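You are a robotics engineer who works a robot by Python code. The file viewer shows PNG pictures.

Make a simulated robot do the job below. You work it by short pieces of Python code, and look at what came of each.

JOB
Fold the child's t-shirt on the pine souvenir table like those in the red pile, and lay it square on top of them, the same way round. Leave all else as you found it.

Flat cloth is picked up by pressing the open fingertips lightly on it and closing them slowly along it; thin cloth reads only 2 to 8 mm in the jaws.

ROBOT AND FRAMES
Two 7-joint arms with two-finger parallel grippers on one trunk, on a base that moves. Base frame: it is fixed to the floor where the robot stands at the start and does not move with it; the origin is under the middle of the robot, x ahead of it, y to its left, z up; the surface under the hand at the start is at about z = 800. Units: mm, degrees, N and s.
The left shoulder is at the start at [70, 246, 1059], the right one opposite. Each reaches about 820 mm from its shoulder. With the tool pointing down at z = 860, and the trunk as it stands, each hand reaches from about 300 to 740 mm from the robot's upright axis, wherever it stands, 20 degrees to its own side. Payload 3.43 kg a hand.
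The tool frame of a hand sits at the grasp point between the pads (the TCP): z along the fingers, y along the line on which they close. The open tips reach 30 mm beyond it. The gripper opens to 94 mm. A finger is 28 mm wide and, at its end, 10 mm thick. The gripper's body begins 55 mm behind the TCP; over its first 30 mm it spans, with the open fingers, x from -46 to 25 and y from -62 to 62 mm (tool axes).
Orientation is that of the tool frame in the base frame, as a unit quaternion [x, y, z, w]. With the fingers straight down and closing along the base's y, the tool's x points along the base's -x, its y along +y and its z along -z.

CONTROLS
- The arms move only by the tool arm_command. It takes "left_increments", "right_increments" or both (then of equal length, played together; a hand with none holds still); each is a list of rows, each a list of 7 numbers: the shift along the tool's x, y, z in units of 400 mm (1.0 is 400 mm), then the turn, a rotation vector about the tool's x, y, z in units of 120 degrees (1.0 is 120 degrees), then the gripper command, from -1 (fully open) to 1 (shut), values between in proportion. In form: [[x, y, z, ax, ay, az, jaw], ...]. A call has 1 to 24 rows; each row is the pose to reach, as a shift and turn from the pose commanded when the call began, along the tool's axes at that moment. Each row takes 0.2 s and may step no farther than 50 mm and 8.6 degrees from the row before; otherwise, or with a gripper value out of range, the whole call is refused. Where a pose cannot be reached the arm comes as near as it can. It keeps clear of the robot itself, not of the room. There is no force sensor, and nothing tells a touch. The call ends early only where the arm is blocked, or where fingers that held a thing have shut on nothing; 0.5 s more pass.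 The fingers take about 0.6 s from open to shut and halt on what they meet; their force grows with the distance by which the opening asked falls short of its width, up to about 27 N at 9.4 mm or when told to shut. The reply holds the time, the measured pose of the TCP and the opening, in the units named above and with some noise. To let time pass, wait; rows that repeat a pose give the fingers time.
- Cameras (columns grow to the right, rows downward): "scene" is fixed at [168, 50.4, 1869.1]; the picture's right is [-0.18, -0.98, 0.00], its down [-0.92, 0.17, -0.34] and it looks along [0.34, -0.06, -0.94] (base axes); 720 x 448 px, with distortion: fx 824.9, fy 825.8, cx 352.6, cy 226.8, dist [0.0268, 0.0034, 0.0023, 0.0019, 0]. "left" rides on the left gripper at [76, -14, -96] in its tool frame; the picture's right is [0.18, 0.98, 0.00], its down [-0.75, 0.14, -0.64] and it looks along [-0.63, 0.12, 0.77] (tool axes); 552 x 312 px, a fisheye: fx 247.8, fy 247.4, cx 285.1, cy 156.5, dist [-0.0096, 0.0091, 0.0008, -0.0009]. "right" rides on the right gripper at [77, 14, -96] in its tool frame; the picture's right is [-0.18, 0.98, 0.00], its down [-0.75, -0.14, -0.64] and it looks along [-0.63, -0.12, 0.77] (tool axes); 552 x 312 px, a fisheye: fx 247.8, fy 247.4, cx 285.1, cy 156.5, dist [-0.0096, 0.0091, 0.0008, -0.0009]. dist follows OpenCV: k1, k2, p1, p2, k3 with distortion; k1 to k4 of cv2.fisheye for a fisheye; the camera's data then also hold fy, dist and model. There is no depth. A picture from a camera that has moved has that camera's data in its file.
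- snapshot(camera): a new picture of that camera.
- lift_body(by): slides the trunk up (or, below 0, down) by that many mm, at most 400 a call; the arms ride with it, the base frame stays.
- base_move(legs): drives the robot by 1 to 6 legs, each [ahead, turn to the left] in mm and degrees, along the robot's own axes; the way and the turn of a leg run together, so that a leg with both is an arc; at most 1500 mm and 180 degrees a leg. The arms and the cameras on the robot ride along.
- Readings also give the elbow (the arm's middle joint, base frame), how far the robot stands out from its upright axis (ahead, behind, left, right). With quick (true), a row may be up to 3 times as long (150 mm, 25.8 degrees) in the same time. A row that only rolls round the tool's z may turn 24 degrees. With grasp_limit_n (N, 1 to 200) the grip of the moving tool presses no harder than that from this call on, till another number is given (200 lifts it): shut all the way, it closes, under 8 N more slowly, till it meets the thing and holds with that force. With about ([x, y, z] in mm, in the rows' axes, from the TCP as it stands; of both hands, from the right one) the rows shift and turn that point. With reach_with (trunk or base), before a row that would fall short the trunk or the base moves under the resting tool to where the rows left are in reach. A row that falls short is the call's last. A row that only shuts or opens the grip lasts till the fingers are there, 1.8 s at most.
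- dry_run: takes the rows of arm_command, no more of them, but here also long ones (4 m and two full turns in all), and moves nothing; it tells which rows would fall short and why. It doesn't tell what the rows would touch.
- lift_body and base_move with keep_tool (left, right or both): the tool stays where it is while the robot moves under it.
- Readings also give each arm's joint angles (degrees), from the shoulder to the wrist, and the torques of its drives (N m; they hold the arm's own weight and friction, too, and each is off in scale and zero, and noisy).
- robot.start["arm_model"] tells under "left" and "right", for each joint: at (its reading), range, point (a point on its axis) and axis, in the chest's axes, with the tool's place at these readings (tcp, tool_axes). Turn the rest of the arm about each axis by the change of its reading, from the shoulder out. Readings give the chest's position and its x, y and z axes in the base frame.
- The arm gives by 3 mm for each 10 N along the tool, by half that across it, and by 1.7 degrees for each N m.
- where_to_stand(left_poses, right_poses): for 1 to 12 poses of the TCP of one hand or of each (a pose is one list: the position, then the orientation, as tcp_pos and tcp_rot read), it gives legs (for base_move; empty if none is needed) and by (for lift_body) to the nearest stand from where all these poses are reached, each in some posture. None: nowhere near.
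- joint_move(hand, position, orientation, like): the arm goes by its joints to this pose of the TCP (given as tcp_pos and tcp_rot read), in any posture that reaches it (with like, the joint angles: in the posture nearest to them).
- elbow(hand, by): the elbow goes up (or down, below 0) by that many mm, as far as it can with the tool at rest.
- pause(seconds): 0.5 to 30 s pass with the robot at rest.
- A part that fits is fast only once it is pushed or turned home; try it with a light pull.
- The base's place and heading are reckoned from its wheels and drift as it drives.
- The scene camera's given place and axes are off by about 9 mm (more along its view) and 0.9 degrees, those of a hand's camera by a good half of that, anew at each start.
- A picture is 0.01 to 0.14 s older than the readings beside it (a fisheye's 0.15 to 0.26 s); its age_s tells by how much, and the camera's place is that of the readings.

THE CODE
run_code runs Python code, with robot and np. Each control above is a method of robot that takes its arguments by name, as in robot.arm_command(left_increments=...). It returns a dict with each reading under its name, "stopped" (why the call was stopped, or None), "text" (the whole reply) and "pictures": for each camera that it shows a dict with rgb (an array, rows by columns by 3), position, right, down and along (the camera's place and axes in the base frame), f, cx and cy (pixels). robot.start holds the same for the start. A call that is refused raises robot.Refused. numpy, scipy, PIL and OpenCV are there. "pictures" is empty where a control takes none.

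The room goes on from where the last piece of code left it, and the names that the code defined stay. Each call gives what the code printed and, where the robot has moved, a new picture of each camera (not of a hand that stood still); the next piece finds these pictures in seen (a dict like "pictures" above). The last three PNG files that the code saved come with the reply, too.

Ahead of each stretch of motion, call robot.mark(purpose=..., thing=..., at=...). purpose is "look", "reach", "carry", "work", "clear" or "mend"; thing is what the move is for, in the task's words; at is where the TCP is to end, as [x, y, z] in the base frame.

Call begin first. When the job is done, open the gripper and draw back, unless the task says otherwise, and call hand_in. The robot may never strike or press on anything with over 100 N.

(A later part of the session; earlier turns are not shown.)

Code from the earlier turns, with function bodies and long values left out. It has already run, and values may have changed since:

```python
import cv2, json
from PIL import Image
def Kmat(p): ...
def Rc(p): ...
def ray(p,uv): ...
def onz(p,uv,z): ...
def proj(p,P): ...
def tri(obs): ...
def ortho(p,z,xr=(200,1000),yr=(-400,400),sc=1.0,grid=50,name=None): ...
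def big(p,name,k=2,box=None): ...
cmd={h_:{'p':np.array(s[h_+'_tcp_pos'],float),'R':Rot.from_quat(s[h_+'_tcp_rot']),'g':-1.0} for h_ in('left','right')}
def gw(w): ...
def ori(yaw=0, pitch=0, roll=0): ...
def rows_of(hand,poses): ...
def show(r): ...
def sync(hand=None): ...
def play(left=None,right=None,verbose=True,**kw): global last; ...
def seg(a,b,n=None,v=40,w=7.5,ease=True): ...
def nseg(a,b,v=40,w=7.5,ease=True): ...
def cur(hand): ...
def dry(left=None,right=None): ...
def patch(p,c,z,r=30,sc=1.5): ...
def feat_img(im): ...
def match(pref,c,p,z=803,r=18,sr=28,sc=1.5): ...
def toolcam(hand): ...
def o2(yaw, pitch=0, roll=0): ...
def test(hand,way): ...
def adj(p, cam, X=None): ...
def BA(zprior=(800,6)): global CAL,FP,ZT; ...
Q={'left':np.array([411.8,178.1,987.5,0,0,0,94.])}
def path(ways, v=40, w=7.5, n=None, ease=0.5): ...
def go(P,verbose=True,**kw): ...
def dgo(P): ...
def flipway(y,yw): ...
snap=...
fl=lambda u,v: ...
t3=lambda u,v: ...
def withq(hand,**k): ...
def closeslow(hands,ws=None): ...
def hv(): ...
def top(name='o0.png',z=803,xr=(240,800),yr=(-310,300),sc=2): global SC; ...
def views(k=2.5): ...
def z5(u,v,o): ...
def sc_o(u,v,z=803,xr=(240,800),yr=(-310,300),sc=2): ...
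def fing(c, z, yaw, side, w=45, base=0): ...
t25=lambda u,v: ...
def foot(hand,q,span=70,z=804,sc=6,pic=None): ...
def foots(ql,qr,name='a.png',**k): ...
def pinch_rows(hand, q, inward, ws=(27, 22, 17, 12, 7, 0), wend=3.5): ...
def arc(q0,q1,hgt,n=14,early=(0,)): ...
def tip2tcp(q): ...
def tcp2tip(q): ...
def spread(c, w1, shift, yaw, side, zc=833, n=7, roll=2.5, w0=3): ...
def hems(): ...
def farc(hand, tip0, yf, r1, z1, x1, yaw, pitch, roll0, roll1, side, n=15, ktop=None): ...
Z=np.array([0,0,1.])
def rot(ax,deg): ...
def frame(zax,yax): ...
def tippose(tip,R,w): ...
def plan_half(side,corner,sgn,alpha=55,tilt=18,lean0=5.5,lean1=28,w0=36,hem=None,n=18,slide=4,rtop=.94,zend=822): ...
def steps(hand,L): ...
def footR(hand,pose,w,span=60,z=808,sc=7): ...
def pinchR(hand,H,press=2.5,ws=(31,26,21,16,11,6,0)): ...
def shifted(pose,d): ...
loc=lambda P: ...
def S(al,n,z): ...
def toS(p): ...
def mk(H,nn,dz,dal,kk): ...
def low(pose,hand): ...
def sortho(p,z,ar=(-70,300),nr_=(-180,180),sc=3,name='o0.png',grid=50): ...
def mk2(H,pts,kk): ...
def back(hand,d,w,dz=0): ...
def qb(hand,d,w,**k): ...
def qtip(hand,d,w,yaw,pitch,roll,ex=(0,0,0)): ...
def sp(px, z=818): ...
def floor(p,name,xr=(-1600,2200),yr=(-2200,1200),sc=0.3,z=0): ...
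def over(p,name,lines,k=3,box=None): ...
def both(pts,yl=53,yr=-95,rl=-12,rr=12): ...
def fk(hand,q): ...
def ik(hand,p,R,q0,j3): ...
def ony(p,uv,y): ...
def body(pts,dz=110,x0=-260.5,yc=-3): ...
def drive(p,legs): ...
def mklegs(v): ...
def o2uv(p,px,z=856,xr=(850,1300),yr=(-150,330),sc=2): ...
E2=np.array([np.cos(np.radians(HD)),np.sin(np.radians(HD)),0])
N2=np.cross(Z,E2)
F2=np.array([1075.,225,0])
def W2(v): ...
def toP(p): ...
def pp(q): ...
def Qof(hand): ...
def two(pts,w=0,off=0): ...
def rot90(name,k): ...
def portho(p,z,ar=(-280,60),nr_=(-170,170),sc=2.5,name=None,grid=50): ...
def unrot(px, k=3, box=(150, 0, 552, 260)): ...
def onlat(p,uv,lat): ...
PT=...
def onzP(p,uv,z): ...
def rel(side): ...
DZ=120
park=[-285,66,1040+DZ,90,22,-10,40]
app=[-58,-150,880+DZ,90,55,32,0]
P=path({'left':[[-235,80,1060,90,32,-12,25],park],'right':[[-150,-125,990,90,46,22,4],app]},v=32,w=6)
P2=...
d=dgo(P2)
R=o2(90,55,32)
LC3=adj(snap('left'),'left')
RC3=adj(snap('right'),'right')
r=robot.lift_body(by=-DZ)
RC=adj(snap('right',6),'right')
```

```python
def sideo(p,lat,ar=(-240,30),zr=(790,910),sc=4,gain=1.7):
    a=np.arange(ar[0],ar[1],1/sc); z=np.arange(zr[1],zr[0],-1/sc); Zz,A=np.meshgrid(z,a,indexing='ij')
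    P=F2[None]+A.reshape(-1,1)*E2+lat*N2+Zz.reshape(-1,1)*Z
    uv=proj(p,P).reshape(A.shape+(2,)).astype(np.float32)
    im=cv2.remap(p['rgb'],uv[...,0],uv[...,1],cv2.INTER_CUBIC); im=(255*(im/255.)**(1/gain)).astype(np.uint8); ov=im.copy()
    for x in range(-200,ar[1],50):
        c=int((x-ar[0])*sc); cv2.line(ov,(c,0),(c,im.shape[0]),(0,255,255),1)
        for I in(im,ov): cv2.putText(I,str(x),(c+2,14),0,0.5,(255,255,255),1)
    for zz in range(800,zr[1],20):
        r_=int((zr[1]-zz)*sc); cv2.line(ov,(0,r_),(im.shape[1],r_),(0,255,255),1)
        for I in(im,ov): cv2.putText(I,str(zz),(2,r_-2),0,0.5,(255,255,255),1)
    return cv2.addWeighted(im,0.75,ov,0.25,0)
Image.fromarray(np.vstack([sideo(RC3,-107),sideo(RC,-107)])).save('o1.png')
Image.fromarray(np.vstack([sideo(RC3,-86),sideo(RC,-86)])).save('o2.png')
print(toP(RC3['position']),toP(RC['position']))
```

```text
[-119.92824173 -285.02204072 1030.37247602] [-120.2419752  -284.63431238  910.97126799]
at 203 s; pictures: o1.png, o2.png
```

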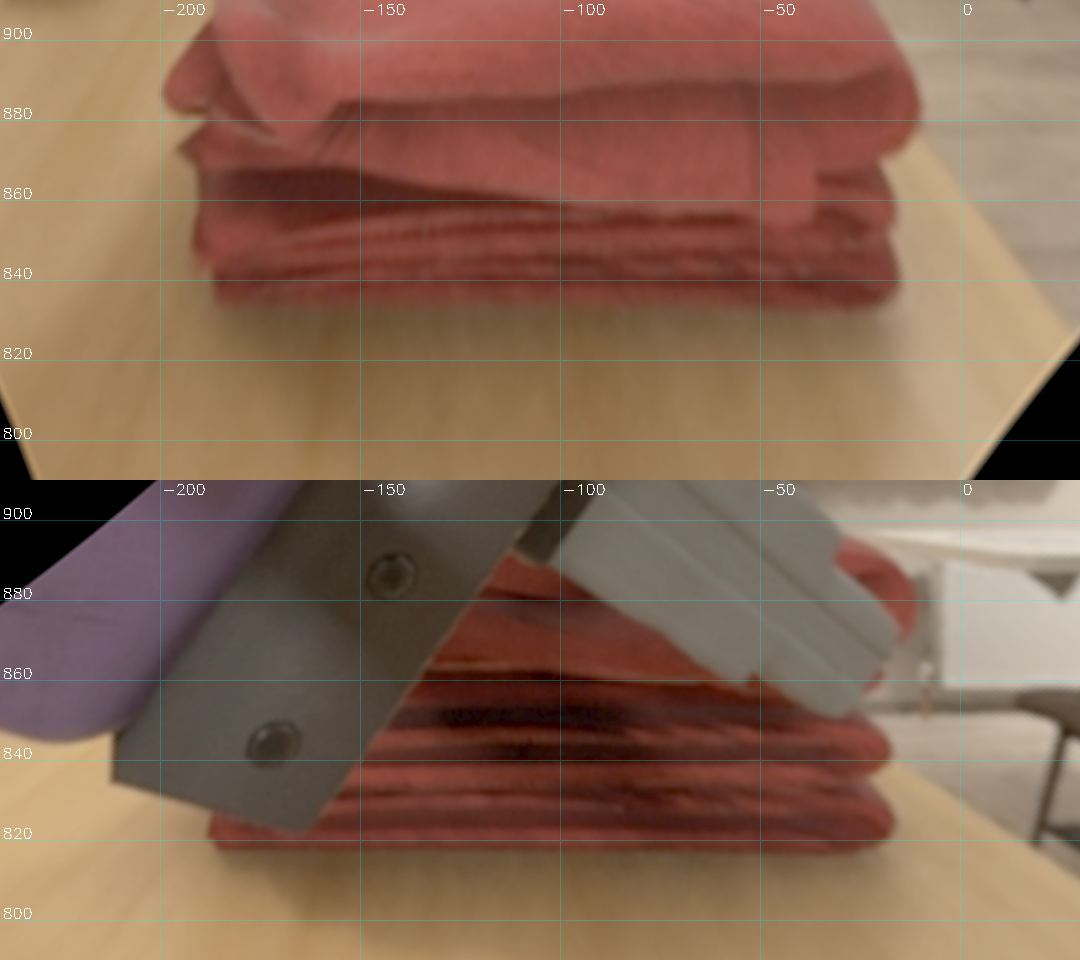

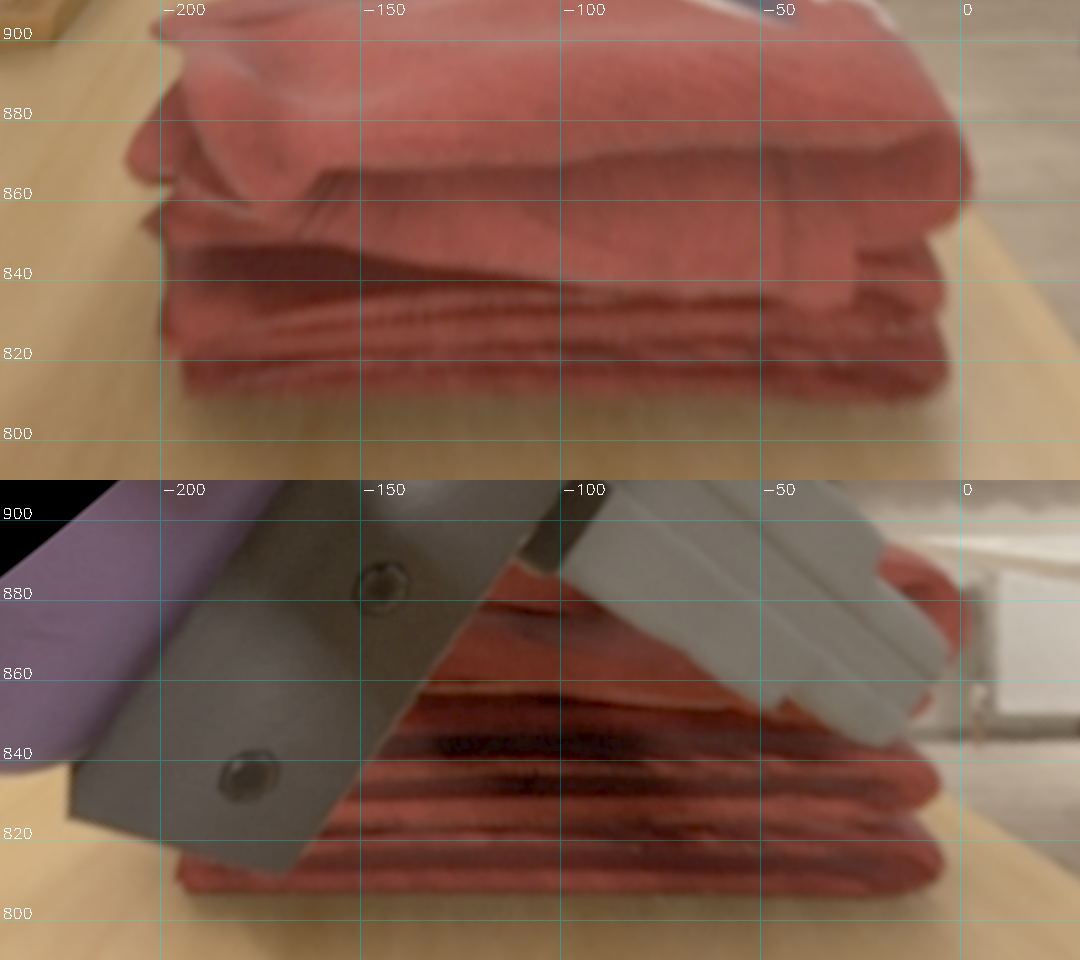

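```python
P=path({'right':[[-52,-134,860,90,55,32,0],[-50,-118,858,90,55,32,0],[-50,-99,859,90,55,32,0]]},n=10)
d=dgo(P)
if 'every row' in d['text']:
    robot.mark(purpose='work',thing="t-shirt's sleeve: tuck it in flush",at=[float(v) for v in pp(P['right'][-1])[0]])
    r=go(P)
    LC=adj(snap('left',6),'left'); RC=adj(snap('right',6),'right')
    Image.fromarray((255*(RC['rgb']/255.)**(1/1.5)).astype(np.uint8)).crop((150,0,500,240)).resize((1400,960),Image.LANCZOS).rotate(-90,expand=True).save('b.png')
    portho(LC,884,name='o0.png')
```

```text
every row is in reach
t 205.6 stopped None
  left [994.9, -68.7, 1067.7] err [ 0.4 -0.   0.3] rot err 0.3 w 40.7 q [103.3, 29.6, 103.0, 89.2, 51.2, 110.5, -65.1] tq [16.53, -0.25, 8.15, -1.27, -0.23, -0.41, 0.01] elb [683.0, -286.0, 1125.0]
  right [1188.2, 150.6, 873.9] err [0.6 0.  0.3] rot err 0.3 w 0.0 q [101.3, 4.8, 21.0, 39.6, -136.3, 30.0, 13.6] tq [20.34, -0.72, 2.57, -9.18, 0.3, 0.15, 0.1] elb [1307.0, -298.0, 1086.0]
  base [1022.4, -636.8, 86.2] chest [1023.2, -638.0, 1056.8]
at 206 s; pictures: scene, right, b.png, o0.png
```

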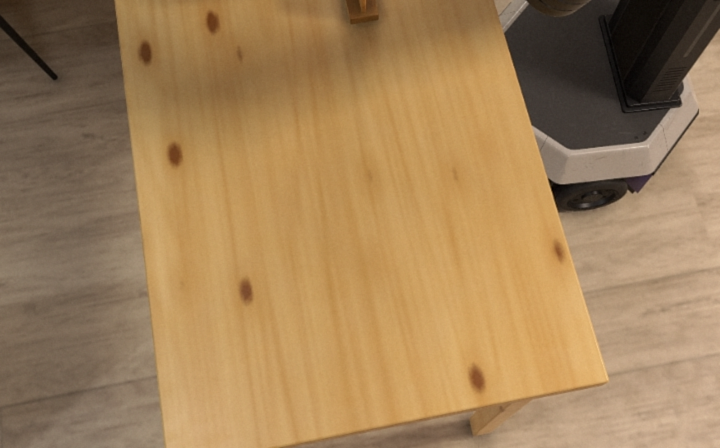

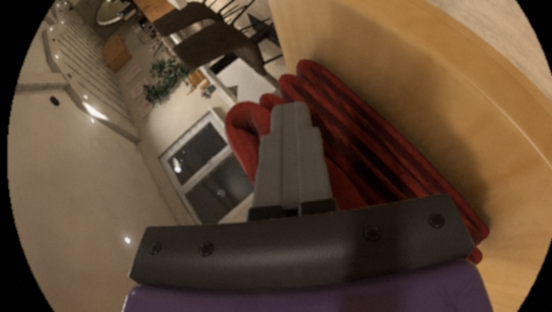

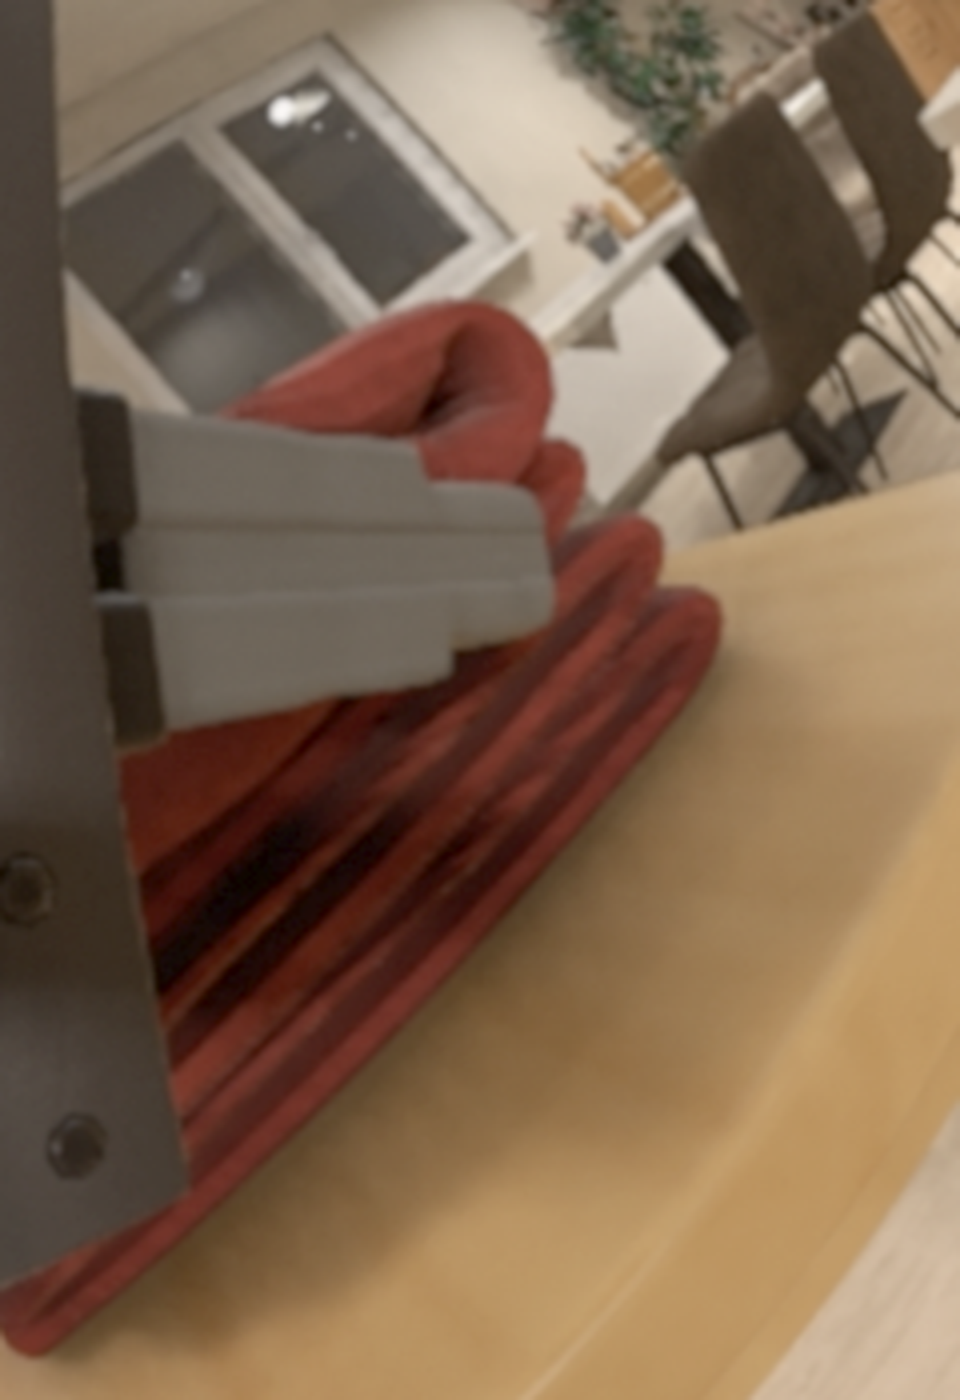

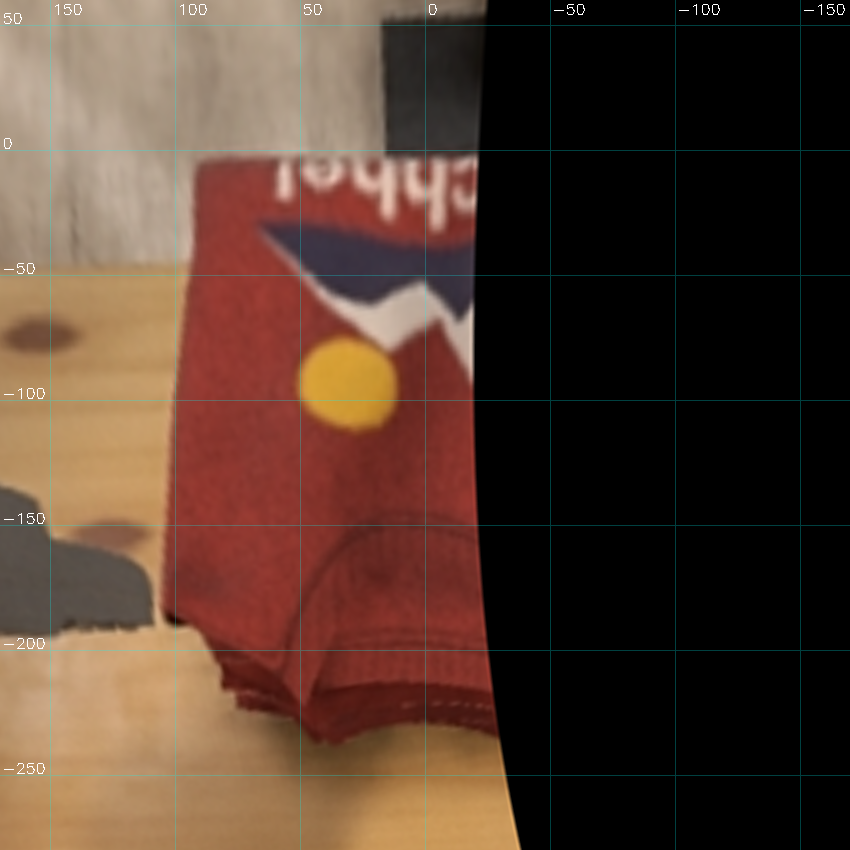

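```python
P=path({'right':[[-54,-126,861,90,55,32,0],[-75,-135,900,90,52,24,10],[-105,-112,965,90,46,8,40]]},v=22,w=5)
d=dgo(P)
if 'every row' in d['text']:
    robot.mark(purpose='clear',thing="folded t-shirt on the red pile",at=[float(v) for v in pp(P['right'][-1])[0]])
    r=go(P)
    RC=adj(snap('right',6),'right')
    over(RC,'b.png',PT,3,(150,0,552,260)); rot90('b.png',-90)
    Image.fromarray(np.hstack([portho(RC,860),portho(RC,885)])).save('o0.png'); print(toP(RC['position']))
```

```text
every row is in reach
t 208.3 stopped None
  left [995.0, -68.6, 1067.6] err [0.5 0.1 0.2] rot err 0.3 w 40.7 q [103.1, 29.7, 103.0, 89.4, 51.1, 110.4, -65.0] tq [16.59, -0.29, 8.15, -1.41, -0.24, -0.41, 0.03] elb [683.0, -286.0, 1125.0]
  right [1187.9, 94.9, 985.8] err [ 0.8 -0.1  0.2] rot err 0.3 w 40.0 q [133.4, -17.9, -6.2, 68.3, -143.8, 25.0, 60.5] tq [17.68, 2.08, -2.5, -9.39, 0.04, -0.38, 0.09] elb [1203.0, -359.0, 1227.0]
  base [1022.4, -636.8, 86.2] chest [1023.3, -637.9, 1058.1]
[-196.88388135 -207.91411165 1037.53894018]
at 208 s; pictures: scene, right, b.png, o0.png
```

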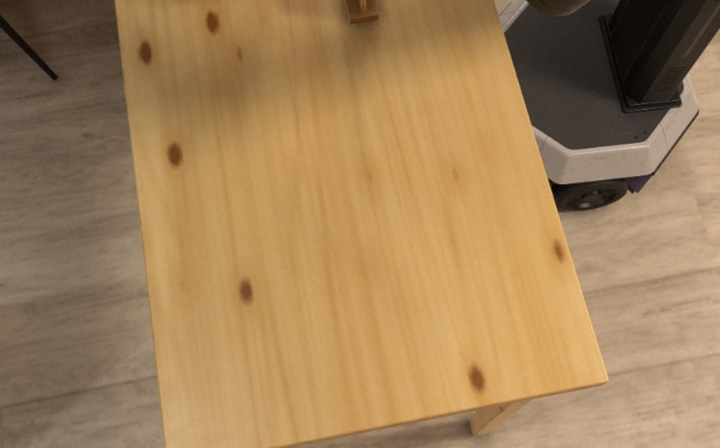

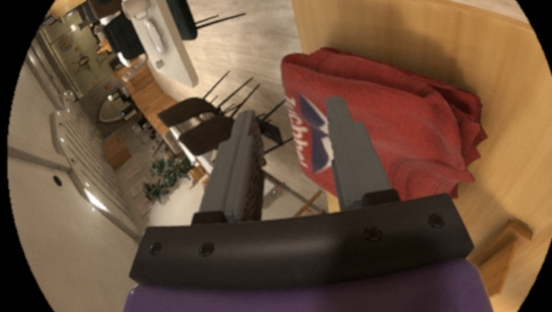

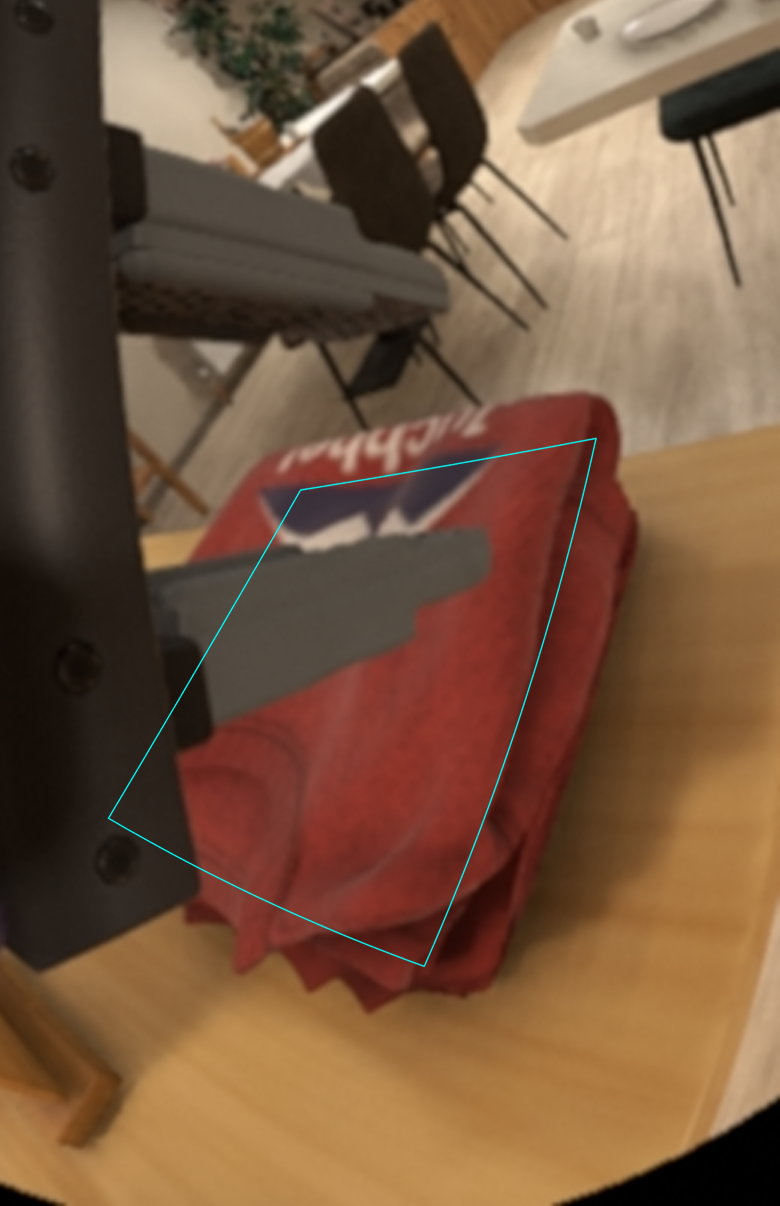

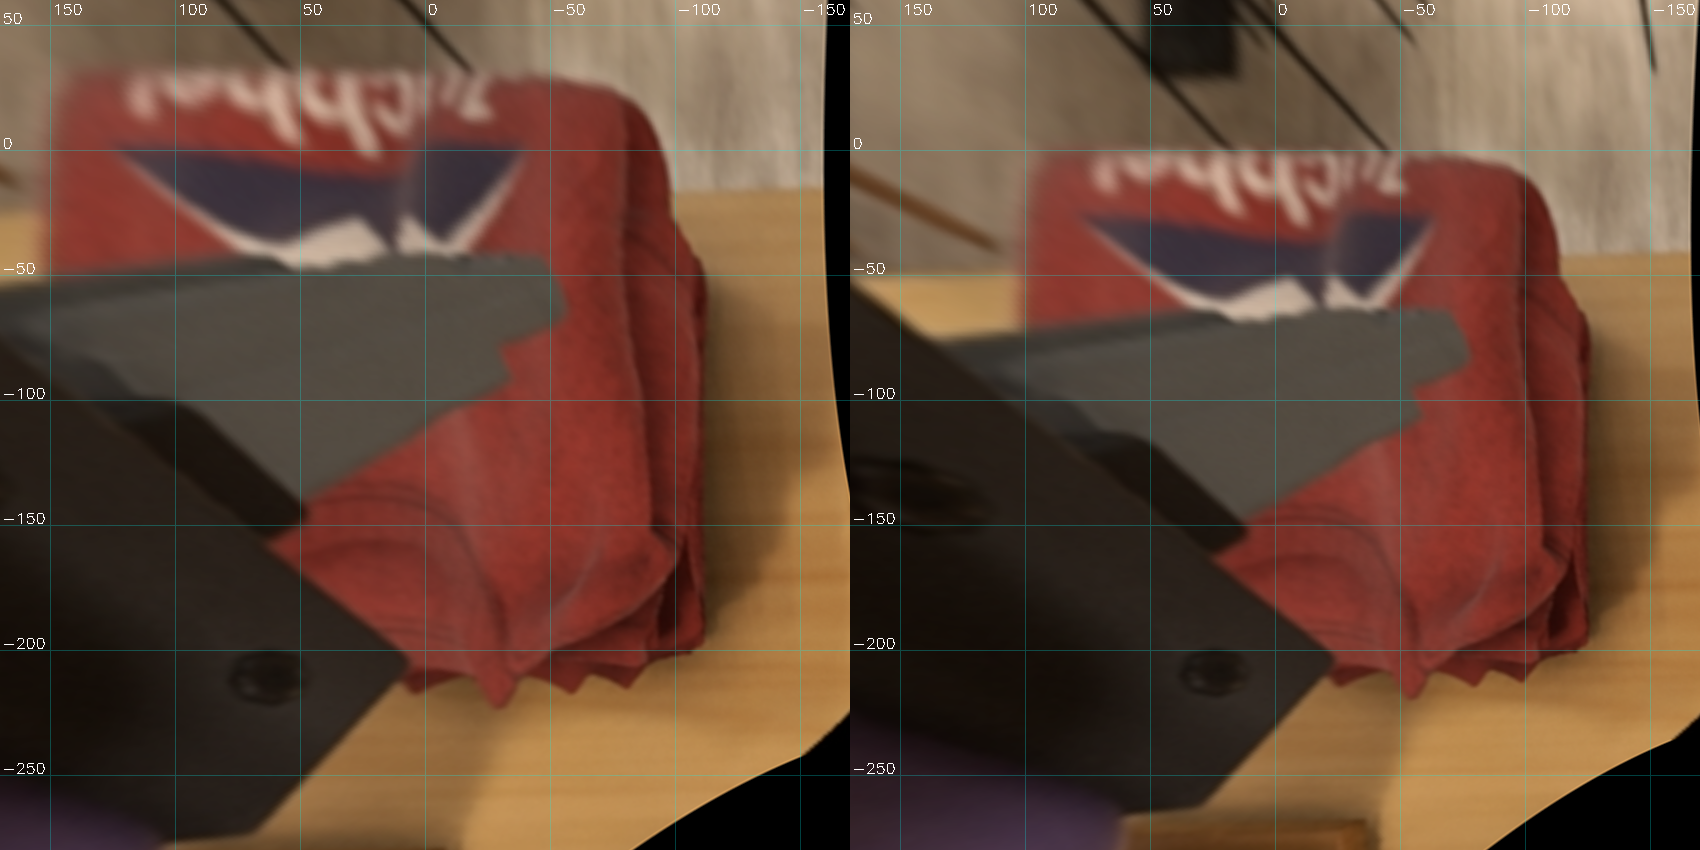

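```python
LC=adj(snap('left',8),'left'); RC=adj(snap('right',8),'right')
def pouv(p,px,z,ar=(-280,60),nr_=(-170,170),sc=2.5): return proj(p,W2([ar[1]-px[1]/sc,nr_[1]-px[0]/sc,z]))[0]
# features picked in the earlier orthos (LC3, RC3 at z=884)
for nm,l_,r_ in[('sun',(349,386),(329,383)),('mtnL',(259,230),(205,218)),('peak',(494,405),(485,395)),('peakL',(392,353),(385,345)),('collarR',(540,730),(563,688)),('neck low',(428,508),(465,490)),('foldL',(200,165),(160,160))]:
    X,e=tri([(LC3,pouv(LC3,l_,884)),(RC3,pouv(RC3,r_,884))]); print(nm,toP(X).round(1),e)
X,e=tri([(RC3,pouv(RC3,(565,218),884)),(RC,pouv(RC,(588,215),885))]); print('mtnR',toP(X).round(1),e)
Image.fromarray(np.vstack([sideo(RC3,-100,zr=(810,920),gain=1.3),sideo(RC,-100,zr=(810,920),gain=1.3)])).save('o1.png')
Image.fromarray((255*(RC['rgb']/255.)**(1/1.3)).astype(np.uint8)).crop((260,20,510,220)).resize((1250,1000),Image.LANCZOS).rotate(-90,expand=True).save('b.png')
```

```text
sun [-94.8  30.4 887. ] [1.1, 1.1]
mtnL [-34.6  65.6 891.5] [2.2, 2.2]
peak [-100.   -27.2  884.7] [2.1, 2.1]
peakL [-79.7  13.4 884.4] [1.5, 1.5]
collarR [-225.1  -44.9  875.1] [5.3, 5.3]
neck low [-138.    -1.1  875.2] [1.2, 1.2]
foldL [ -9.6  88.9 889.9] [0.7, 0.7]
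mtnR [-33.9 -71.8 893.1] [0.9, 0.9]
at 208 s; pictures: o1.png, b.png
```

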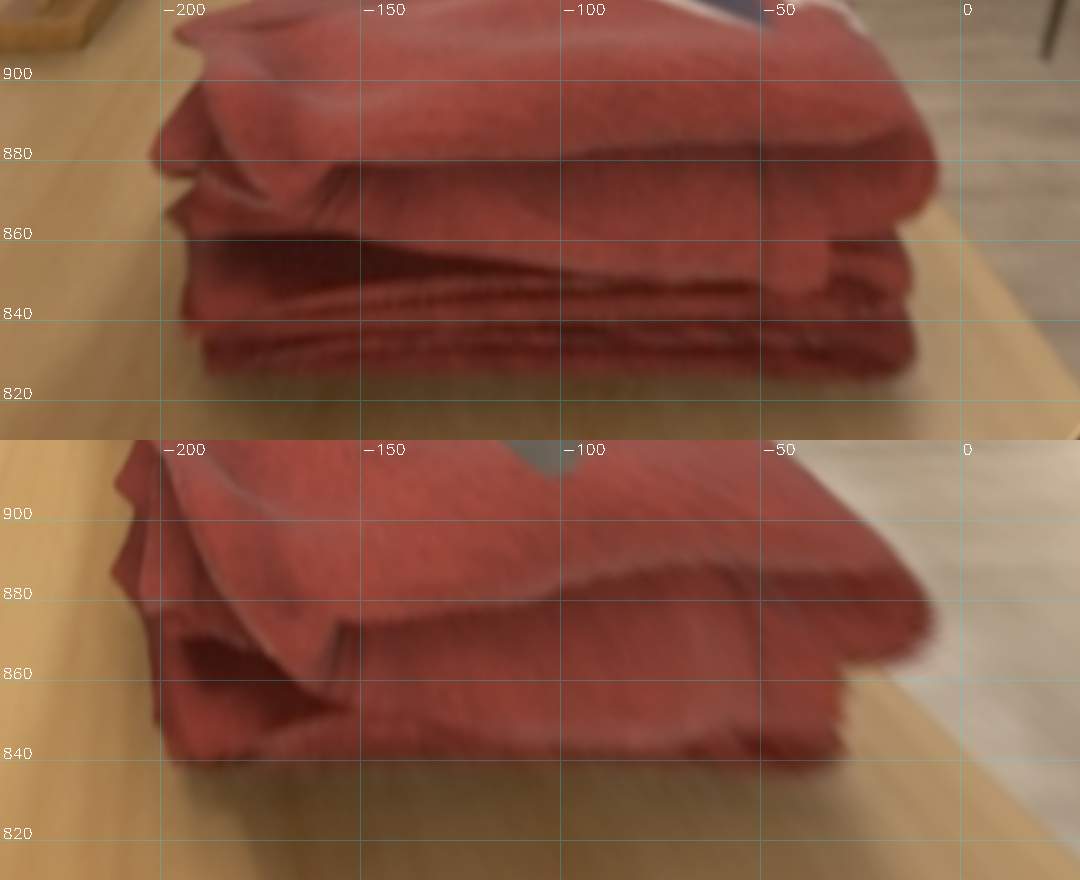

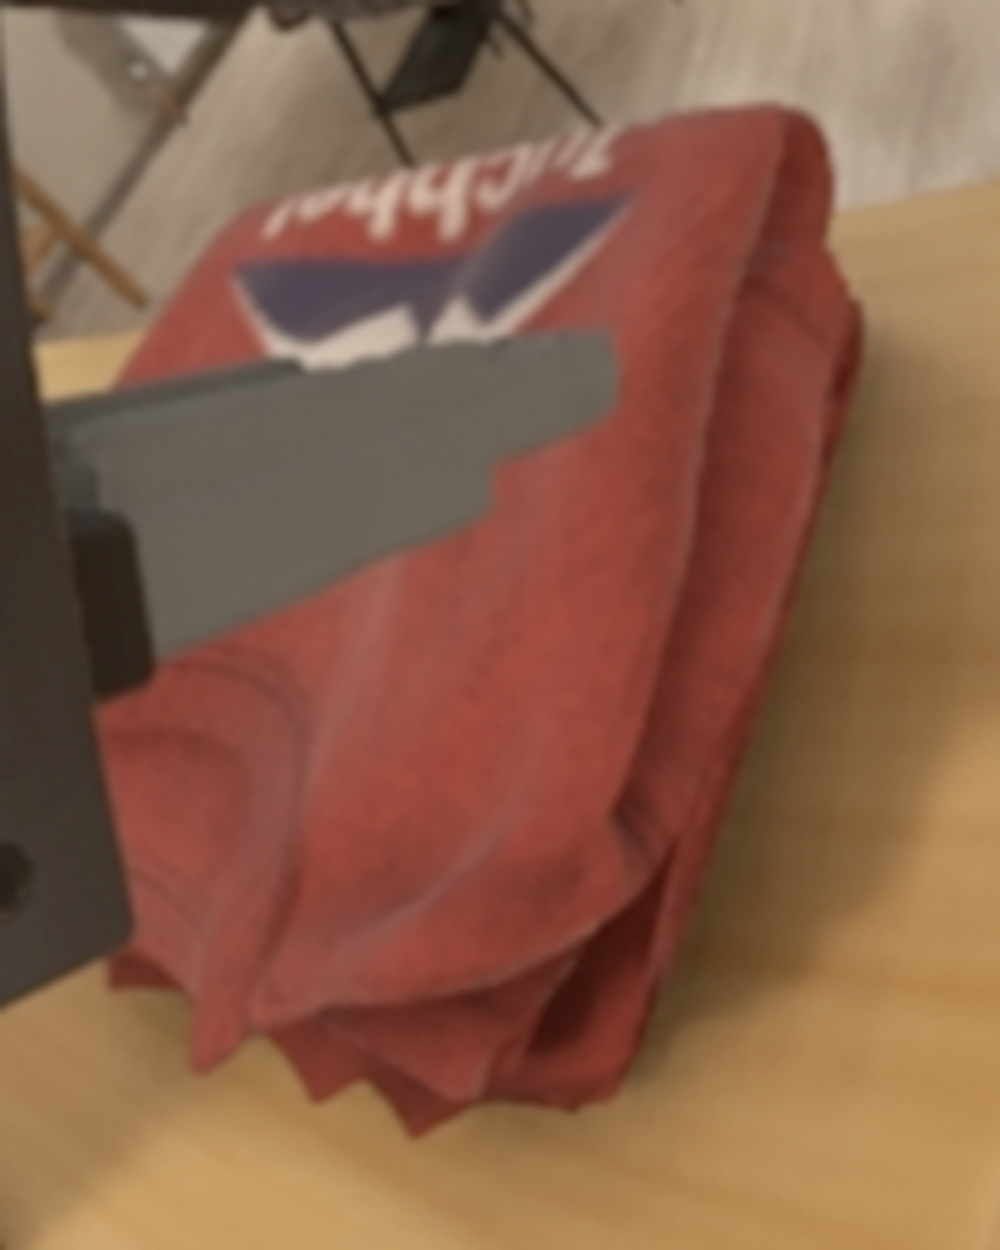

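```python
def corner(a,l,z,p=72,rl=42,w=80):
    R=o2(90,p,rl); c=R.apply([-14,w/2+5,0]); return [a-c[0],l-c[1],z-c[2],90,p,rl,w]
print(o2(90,72,42).apply([-14,45,0]))
A=path({'right':[[-110,-140,945,90,60,26,65],corner(-125,-128,872),corner(-120,-114,862)]},v=24,w=6.5)
ways=[corner(-116,-100,864),corner(-106,-88,869),corner(-88,-79,870),corner(-66,-75,870),corner(-54,-75,870)]
q0=Q['right'].copy(); Q['right']=A['right'][-1]; B=path({'right':ways},v=11); Q['right']=q0
print(len(A['right']),len(B['right']))
for q in np.vstack([A['right'],B['right']]):
    R=o2(*q[3:6]); print(*[np.round(q[:3]+R.apply(v)).astype(int) for v in([-14,q[6]/2+5,0],[-25,62,-85],[-46,25,-85],[-40,50,-130])])
d=dgo({'right':np.vstack([A['right'],B['right']])})
```

```text
[-22.81509907  10.40402756 -39.90272503]
9 9
[-126 -104  945] [-213 -108  976] [-191  -88 1006] [-240 -102 1017]
[-130 -115  937] [-216 -126  965] [-198 -106  998] [-246 -124 1004]
[-133 -123  928] [-218 -141  953] [-202 -122  987] [-250 -143  989]
[-134 -127  918] [-217 -153  939] [-206 -134  975] [-251 -158  973]
[-134 -128  908] [-215 -160  924] [-207 -142  962] [-251 -169  956]
[-132 -128  898] [-210 -167  910] [-206 -150  948] [-247 -180  939]
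[-129 -129  886] [-204 -174  893] [-204 -158  933] [-241 -191  920]
[-123 -123  867] [-195 -172  873] [-197 -156  913] [-233 -191  898]
[-120 -114  862] [-192 -163  868] [-194 -147  907] [-230 -182  892]
[-119 -109  862] [-191 -157  868] [-193 -142  908] [-229 -176  893]
[-115  -99  864] [-188 -148  870] [-190 -132  909] [-225 -166  895]
[-109  -91  868] [-182 -140  874] [-184 -124  913] [-219 -159  898]
[-101  -85  870] [-173 -133  875] [-175 -118  915] [-211 -152  900]
[-91 -80 870] [-163 -129  876] [-165 -113  915] [-201 -148  900]
[-81 -77 870] [-153 -126  876] [-155 -110  915] [-191 -145  900]
[-70 -75 870] [-142 -124  876] [-144 -108  915] [-180 -143  900]
[-59 -75 870] [-132 -124  876] [-134 -108  915] [-169 -143  900]
[-54 -75 870] [-126 -124  876] [-128 -108  915] [-164 -143  900]
every row is in reach
at 208 s; pictures: scene
```

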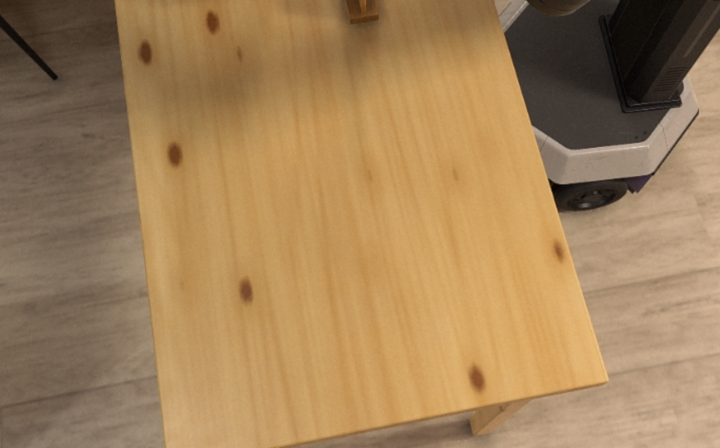

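```python
P={'right':np.vstack([A['right'],B['right']])}
robot.mark(purpose='mend',thing="t-shirt's sleeve: tuck it in between the layers",at=[float(v) for v in pp(P['right'][-1])[0]])
r=go(P)
LC=adj(snap('left',6),'left'); RC=adj(snap('right',6),'right')
Image.fromarray((255*(RC['rgb']/255.)**(1/1.4)).astype(np.uint8)).crop((230,0,530,240)).resize((1200,960),Image.LANCZOS).rotate(-90,expand=True).save('b.png')
portho(LC,884,name='o0.png')
```

```text
t 212.5 stopped None
  left [995.0, -68.9, 1067.8] err [ 0.5 -0.2  0.4] rot err 0.3 w 40.7 q [103.2, 29.7, 103.0, 89.4, 51.1, 110.4, -65.0] tq [16.01, -0.13, 8.13, -1.33, -0.21, -0.36, 0.05] elb [683.0, -286.0, 1125.0]
  right [1178.8, 168.1, 917.3] err [ 0.  -1.2  0.5] rot err 0.2 w 80.8 q [90.3, 6.5, 40.4, 22.7, -143.2, 41.6, -8.7] tq [20.55, -0.99, 3.46, -7.83, 0.52, 0.34, 0.06] elb [1308.0, -297.0, 1037.0]
  base [1022.4, -636.8, 86.2] chest [1023.3, -638.1, 1058.1]
at 212 s; pictures: scene, right, b.png, o0.png
```

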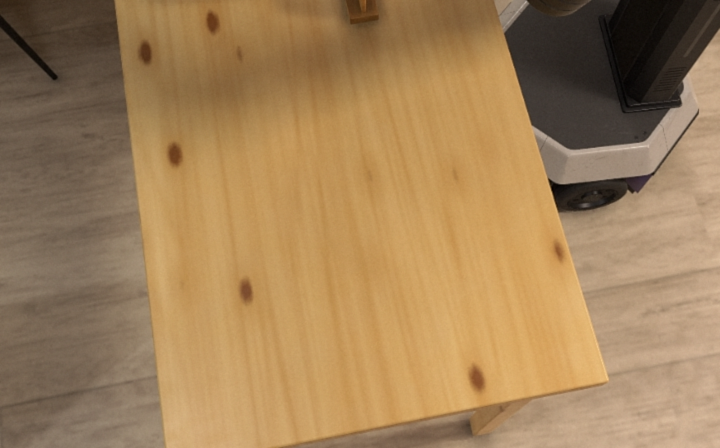

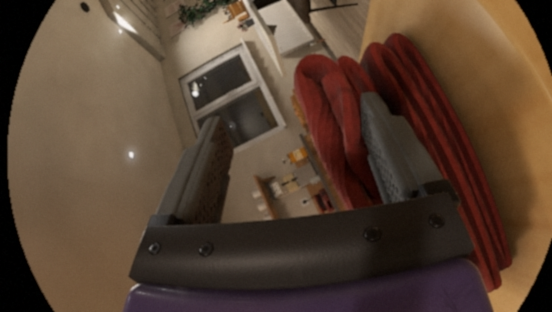

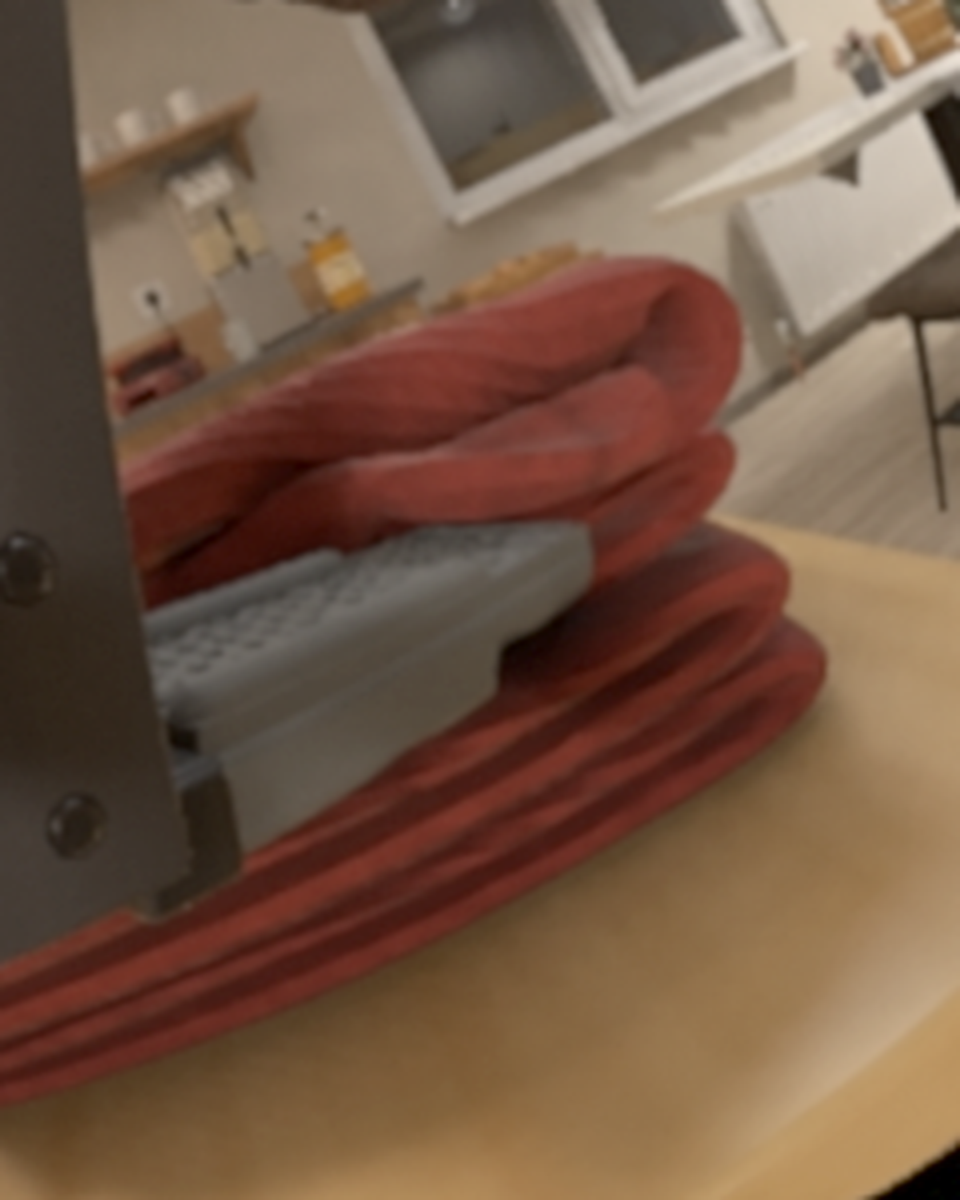

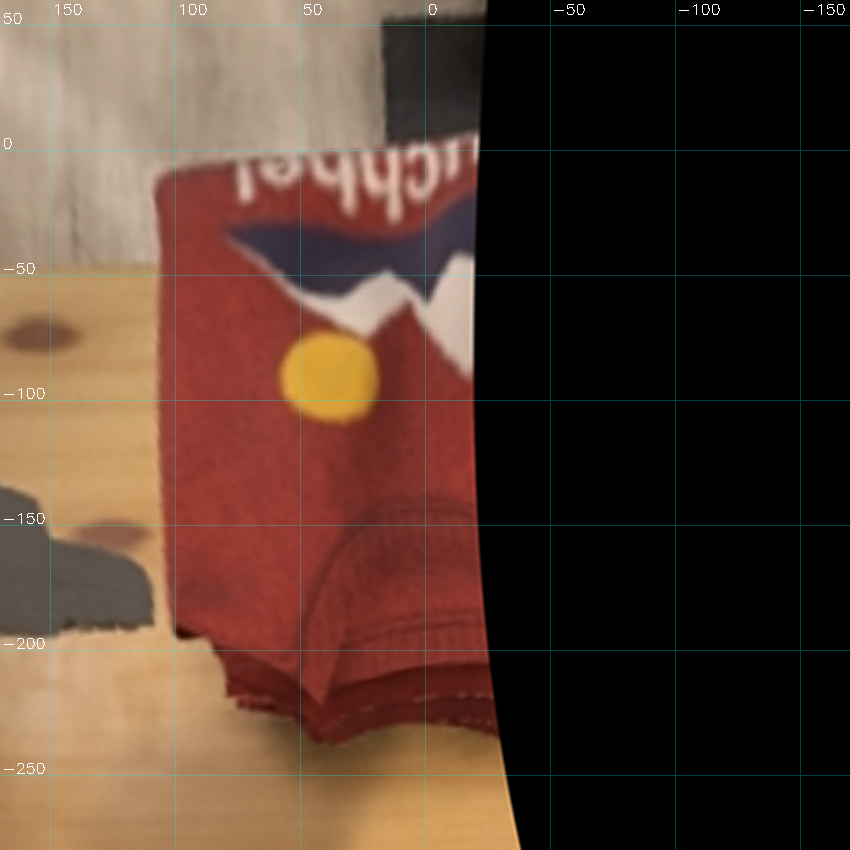

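```python
LCn,RCn=LC,RC
g=lambda im:(255*(im/255.)**(1/1.6)).astype(np.uint8)
kw=dict(ar=(-260,-150),nr_=(-50,130),sc=5)
Image.fromarray(g(np.vstack([portho(LC3,852,**kw),portho(LCn,852,**kw)]))).save('o0.png')
Image.fromarray(np.vstack([sideo(RCn,-82,ar=(-240,50),zr=(790,920),gain=1.6),sideo(RC3,-82,ar=(-240,50),zr=(790,920),gain=1.6)])).save('o1.png'); print(toP(RCn['position']))
```

```text
[ -76.88671116 -229.40448063  913.40128785]
at 212 s; pictures: o0.png, o1.png
```

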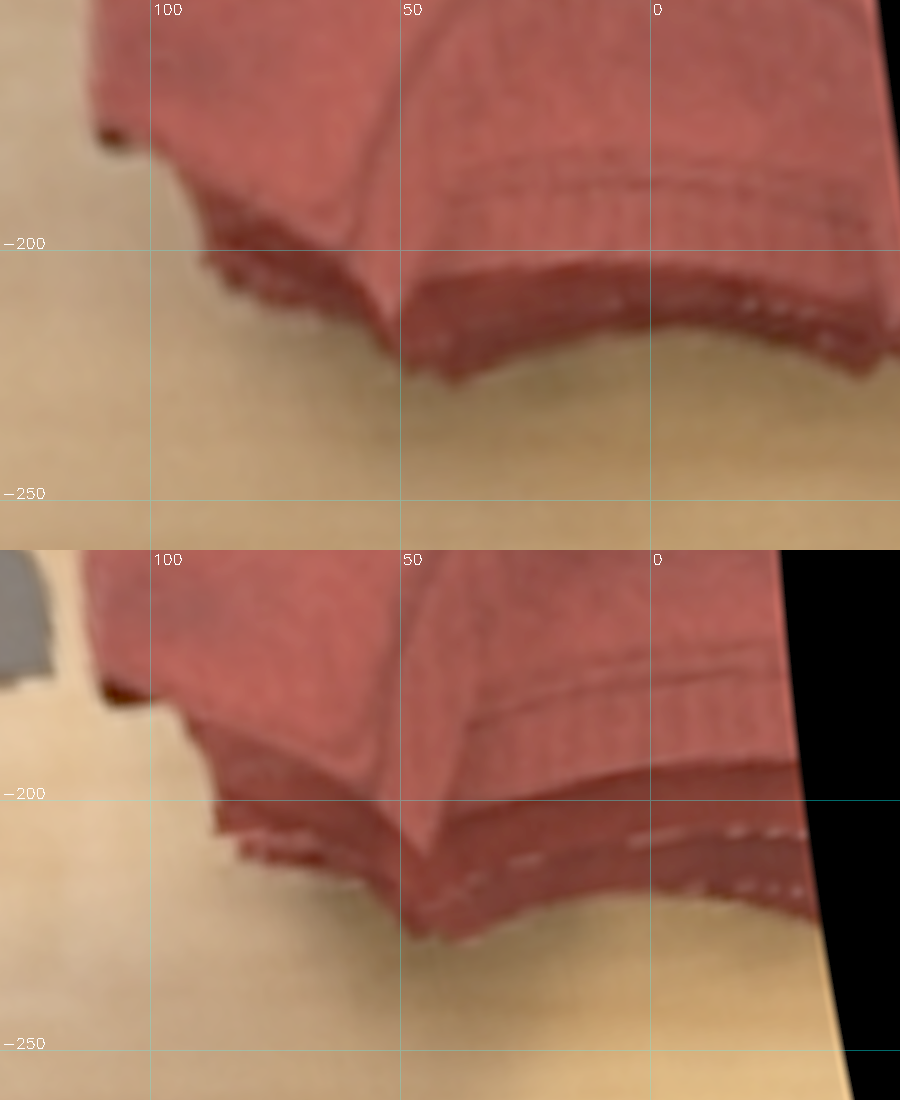

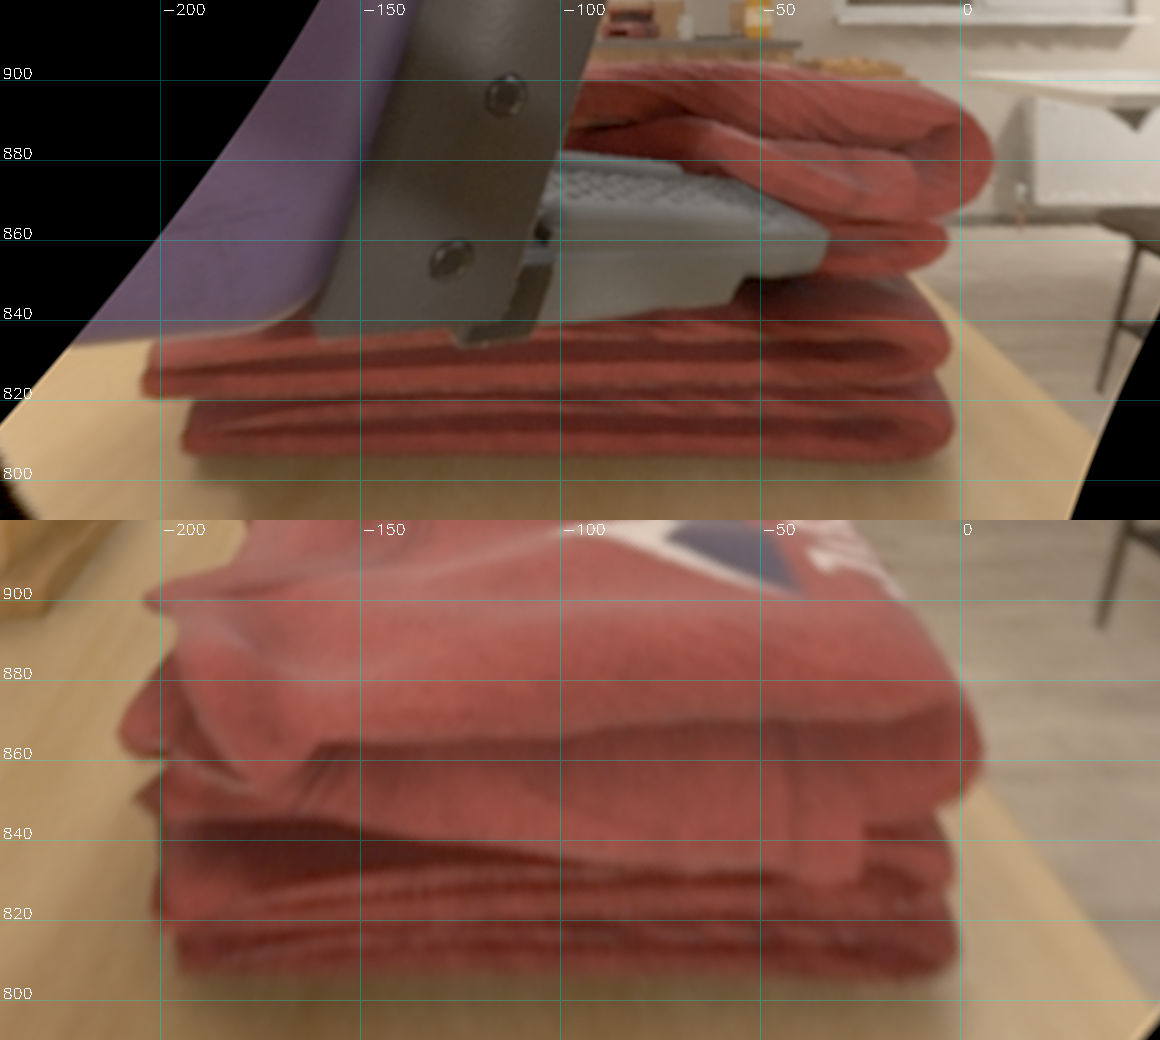

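```python
def cw(a,l,z,w,wa=None):
    q=corner(a,l,z,w=(w if wa is None else wa)); q[6]=w; return q
rows=[cw(-54.5,-75,871,64),cw(-55,-75,871.5,48),cw(-55,-75,872,32),cw(-55,-75,872,18),cw(-55.5,-75,872,0,7),cw(-56,-75.5,872,0,7),
      cw(-56,-76,872,16),cw(-56.5,-77,871,30),cw(-58,-81,871,40),cw(-63,-92,872,44),cw(-71,-108,874,44),cw(-82,-124,882,44)]
P={'right':np.array(rows)}
q0=Q['right'].copy(); Q['right']=np.array(rows[-1]); C=path({'right':[[-100,-140,940,90,60,26,55],[-125,-110,1010,90,48,8,70]]},v=28,w=6.5); Q['right']=q0
P={'right':np.vstack([rows,C['right']])}; print(len(P['right']),steps('right',[pp(q) for q in P['right']]))
d=dgo(P)
if 'every row' in d['text']:
    robot.mark(purpose='mend',thing="t-shirt's sleeve: crease the tuck and let go",at=[float(v) for v in pp(P['right'][-1])[0]])
    r=go(P)
    LC=adj(snap('left',6),'left'); RC=adj(snap('right',6),'right')
    over(RC,'b.png',PT,3,(150,0,552,260)); rot90('b.png',-90)
    Image.fromarray(np.hstack([portho(LC,884),portho(RC,884)])).save('o0.png'); print(toP(RC['position']))
```

```text
20 [27.8  6. ]
every row is in reach
t 218.2 stopped None
  left [994.5, -69.2, 1067.8] err [-0.  -0.5  0.4] rot err 0.3 w 40.7 q [103.1, 29.7, 103.0, 89.5, 51.1, 110.4, -64.9] tq [16.75, 0.2, 8.07, -1.0, -0.22, -0.37, 0.07] elb [682.0, -286.0, 1125.0]
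  right [1184.6, 73.8, 1030.7] err [ 0.1 -0.6  0.8] rot err 0.0 w 70.6 q [142.2, -16.0, -1.5, 74.9, -149.5, 23.6, 63.9] tq [16.23, 2.49, -2.36, -9.45, 0.01, -0.45, 0.07] elb [1209.0, -386.0, 1260.0]
  base [1022.4, -636.8, 86.2] chest [1022.8, -638.2, 1058.4]
[-219.46608127 -205.4150236  1080.17390009]
at 218 s; pictures: scene, right, b.png, o0.png
```

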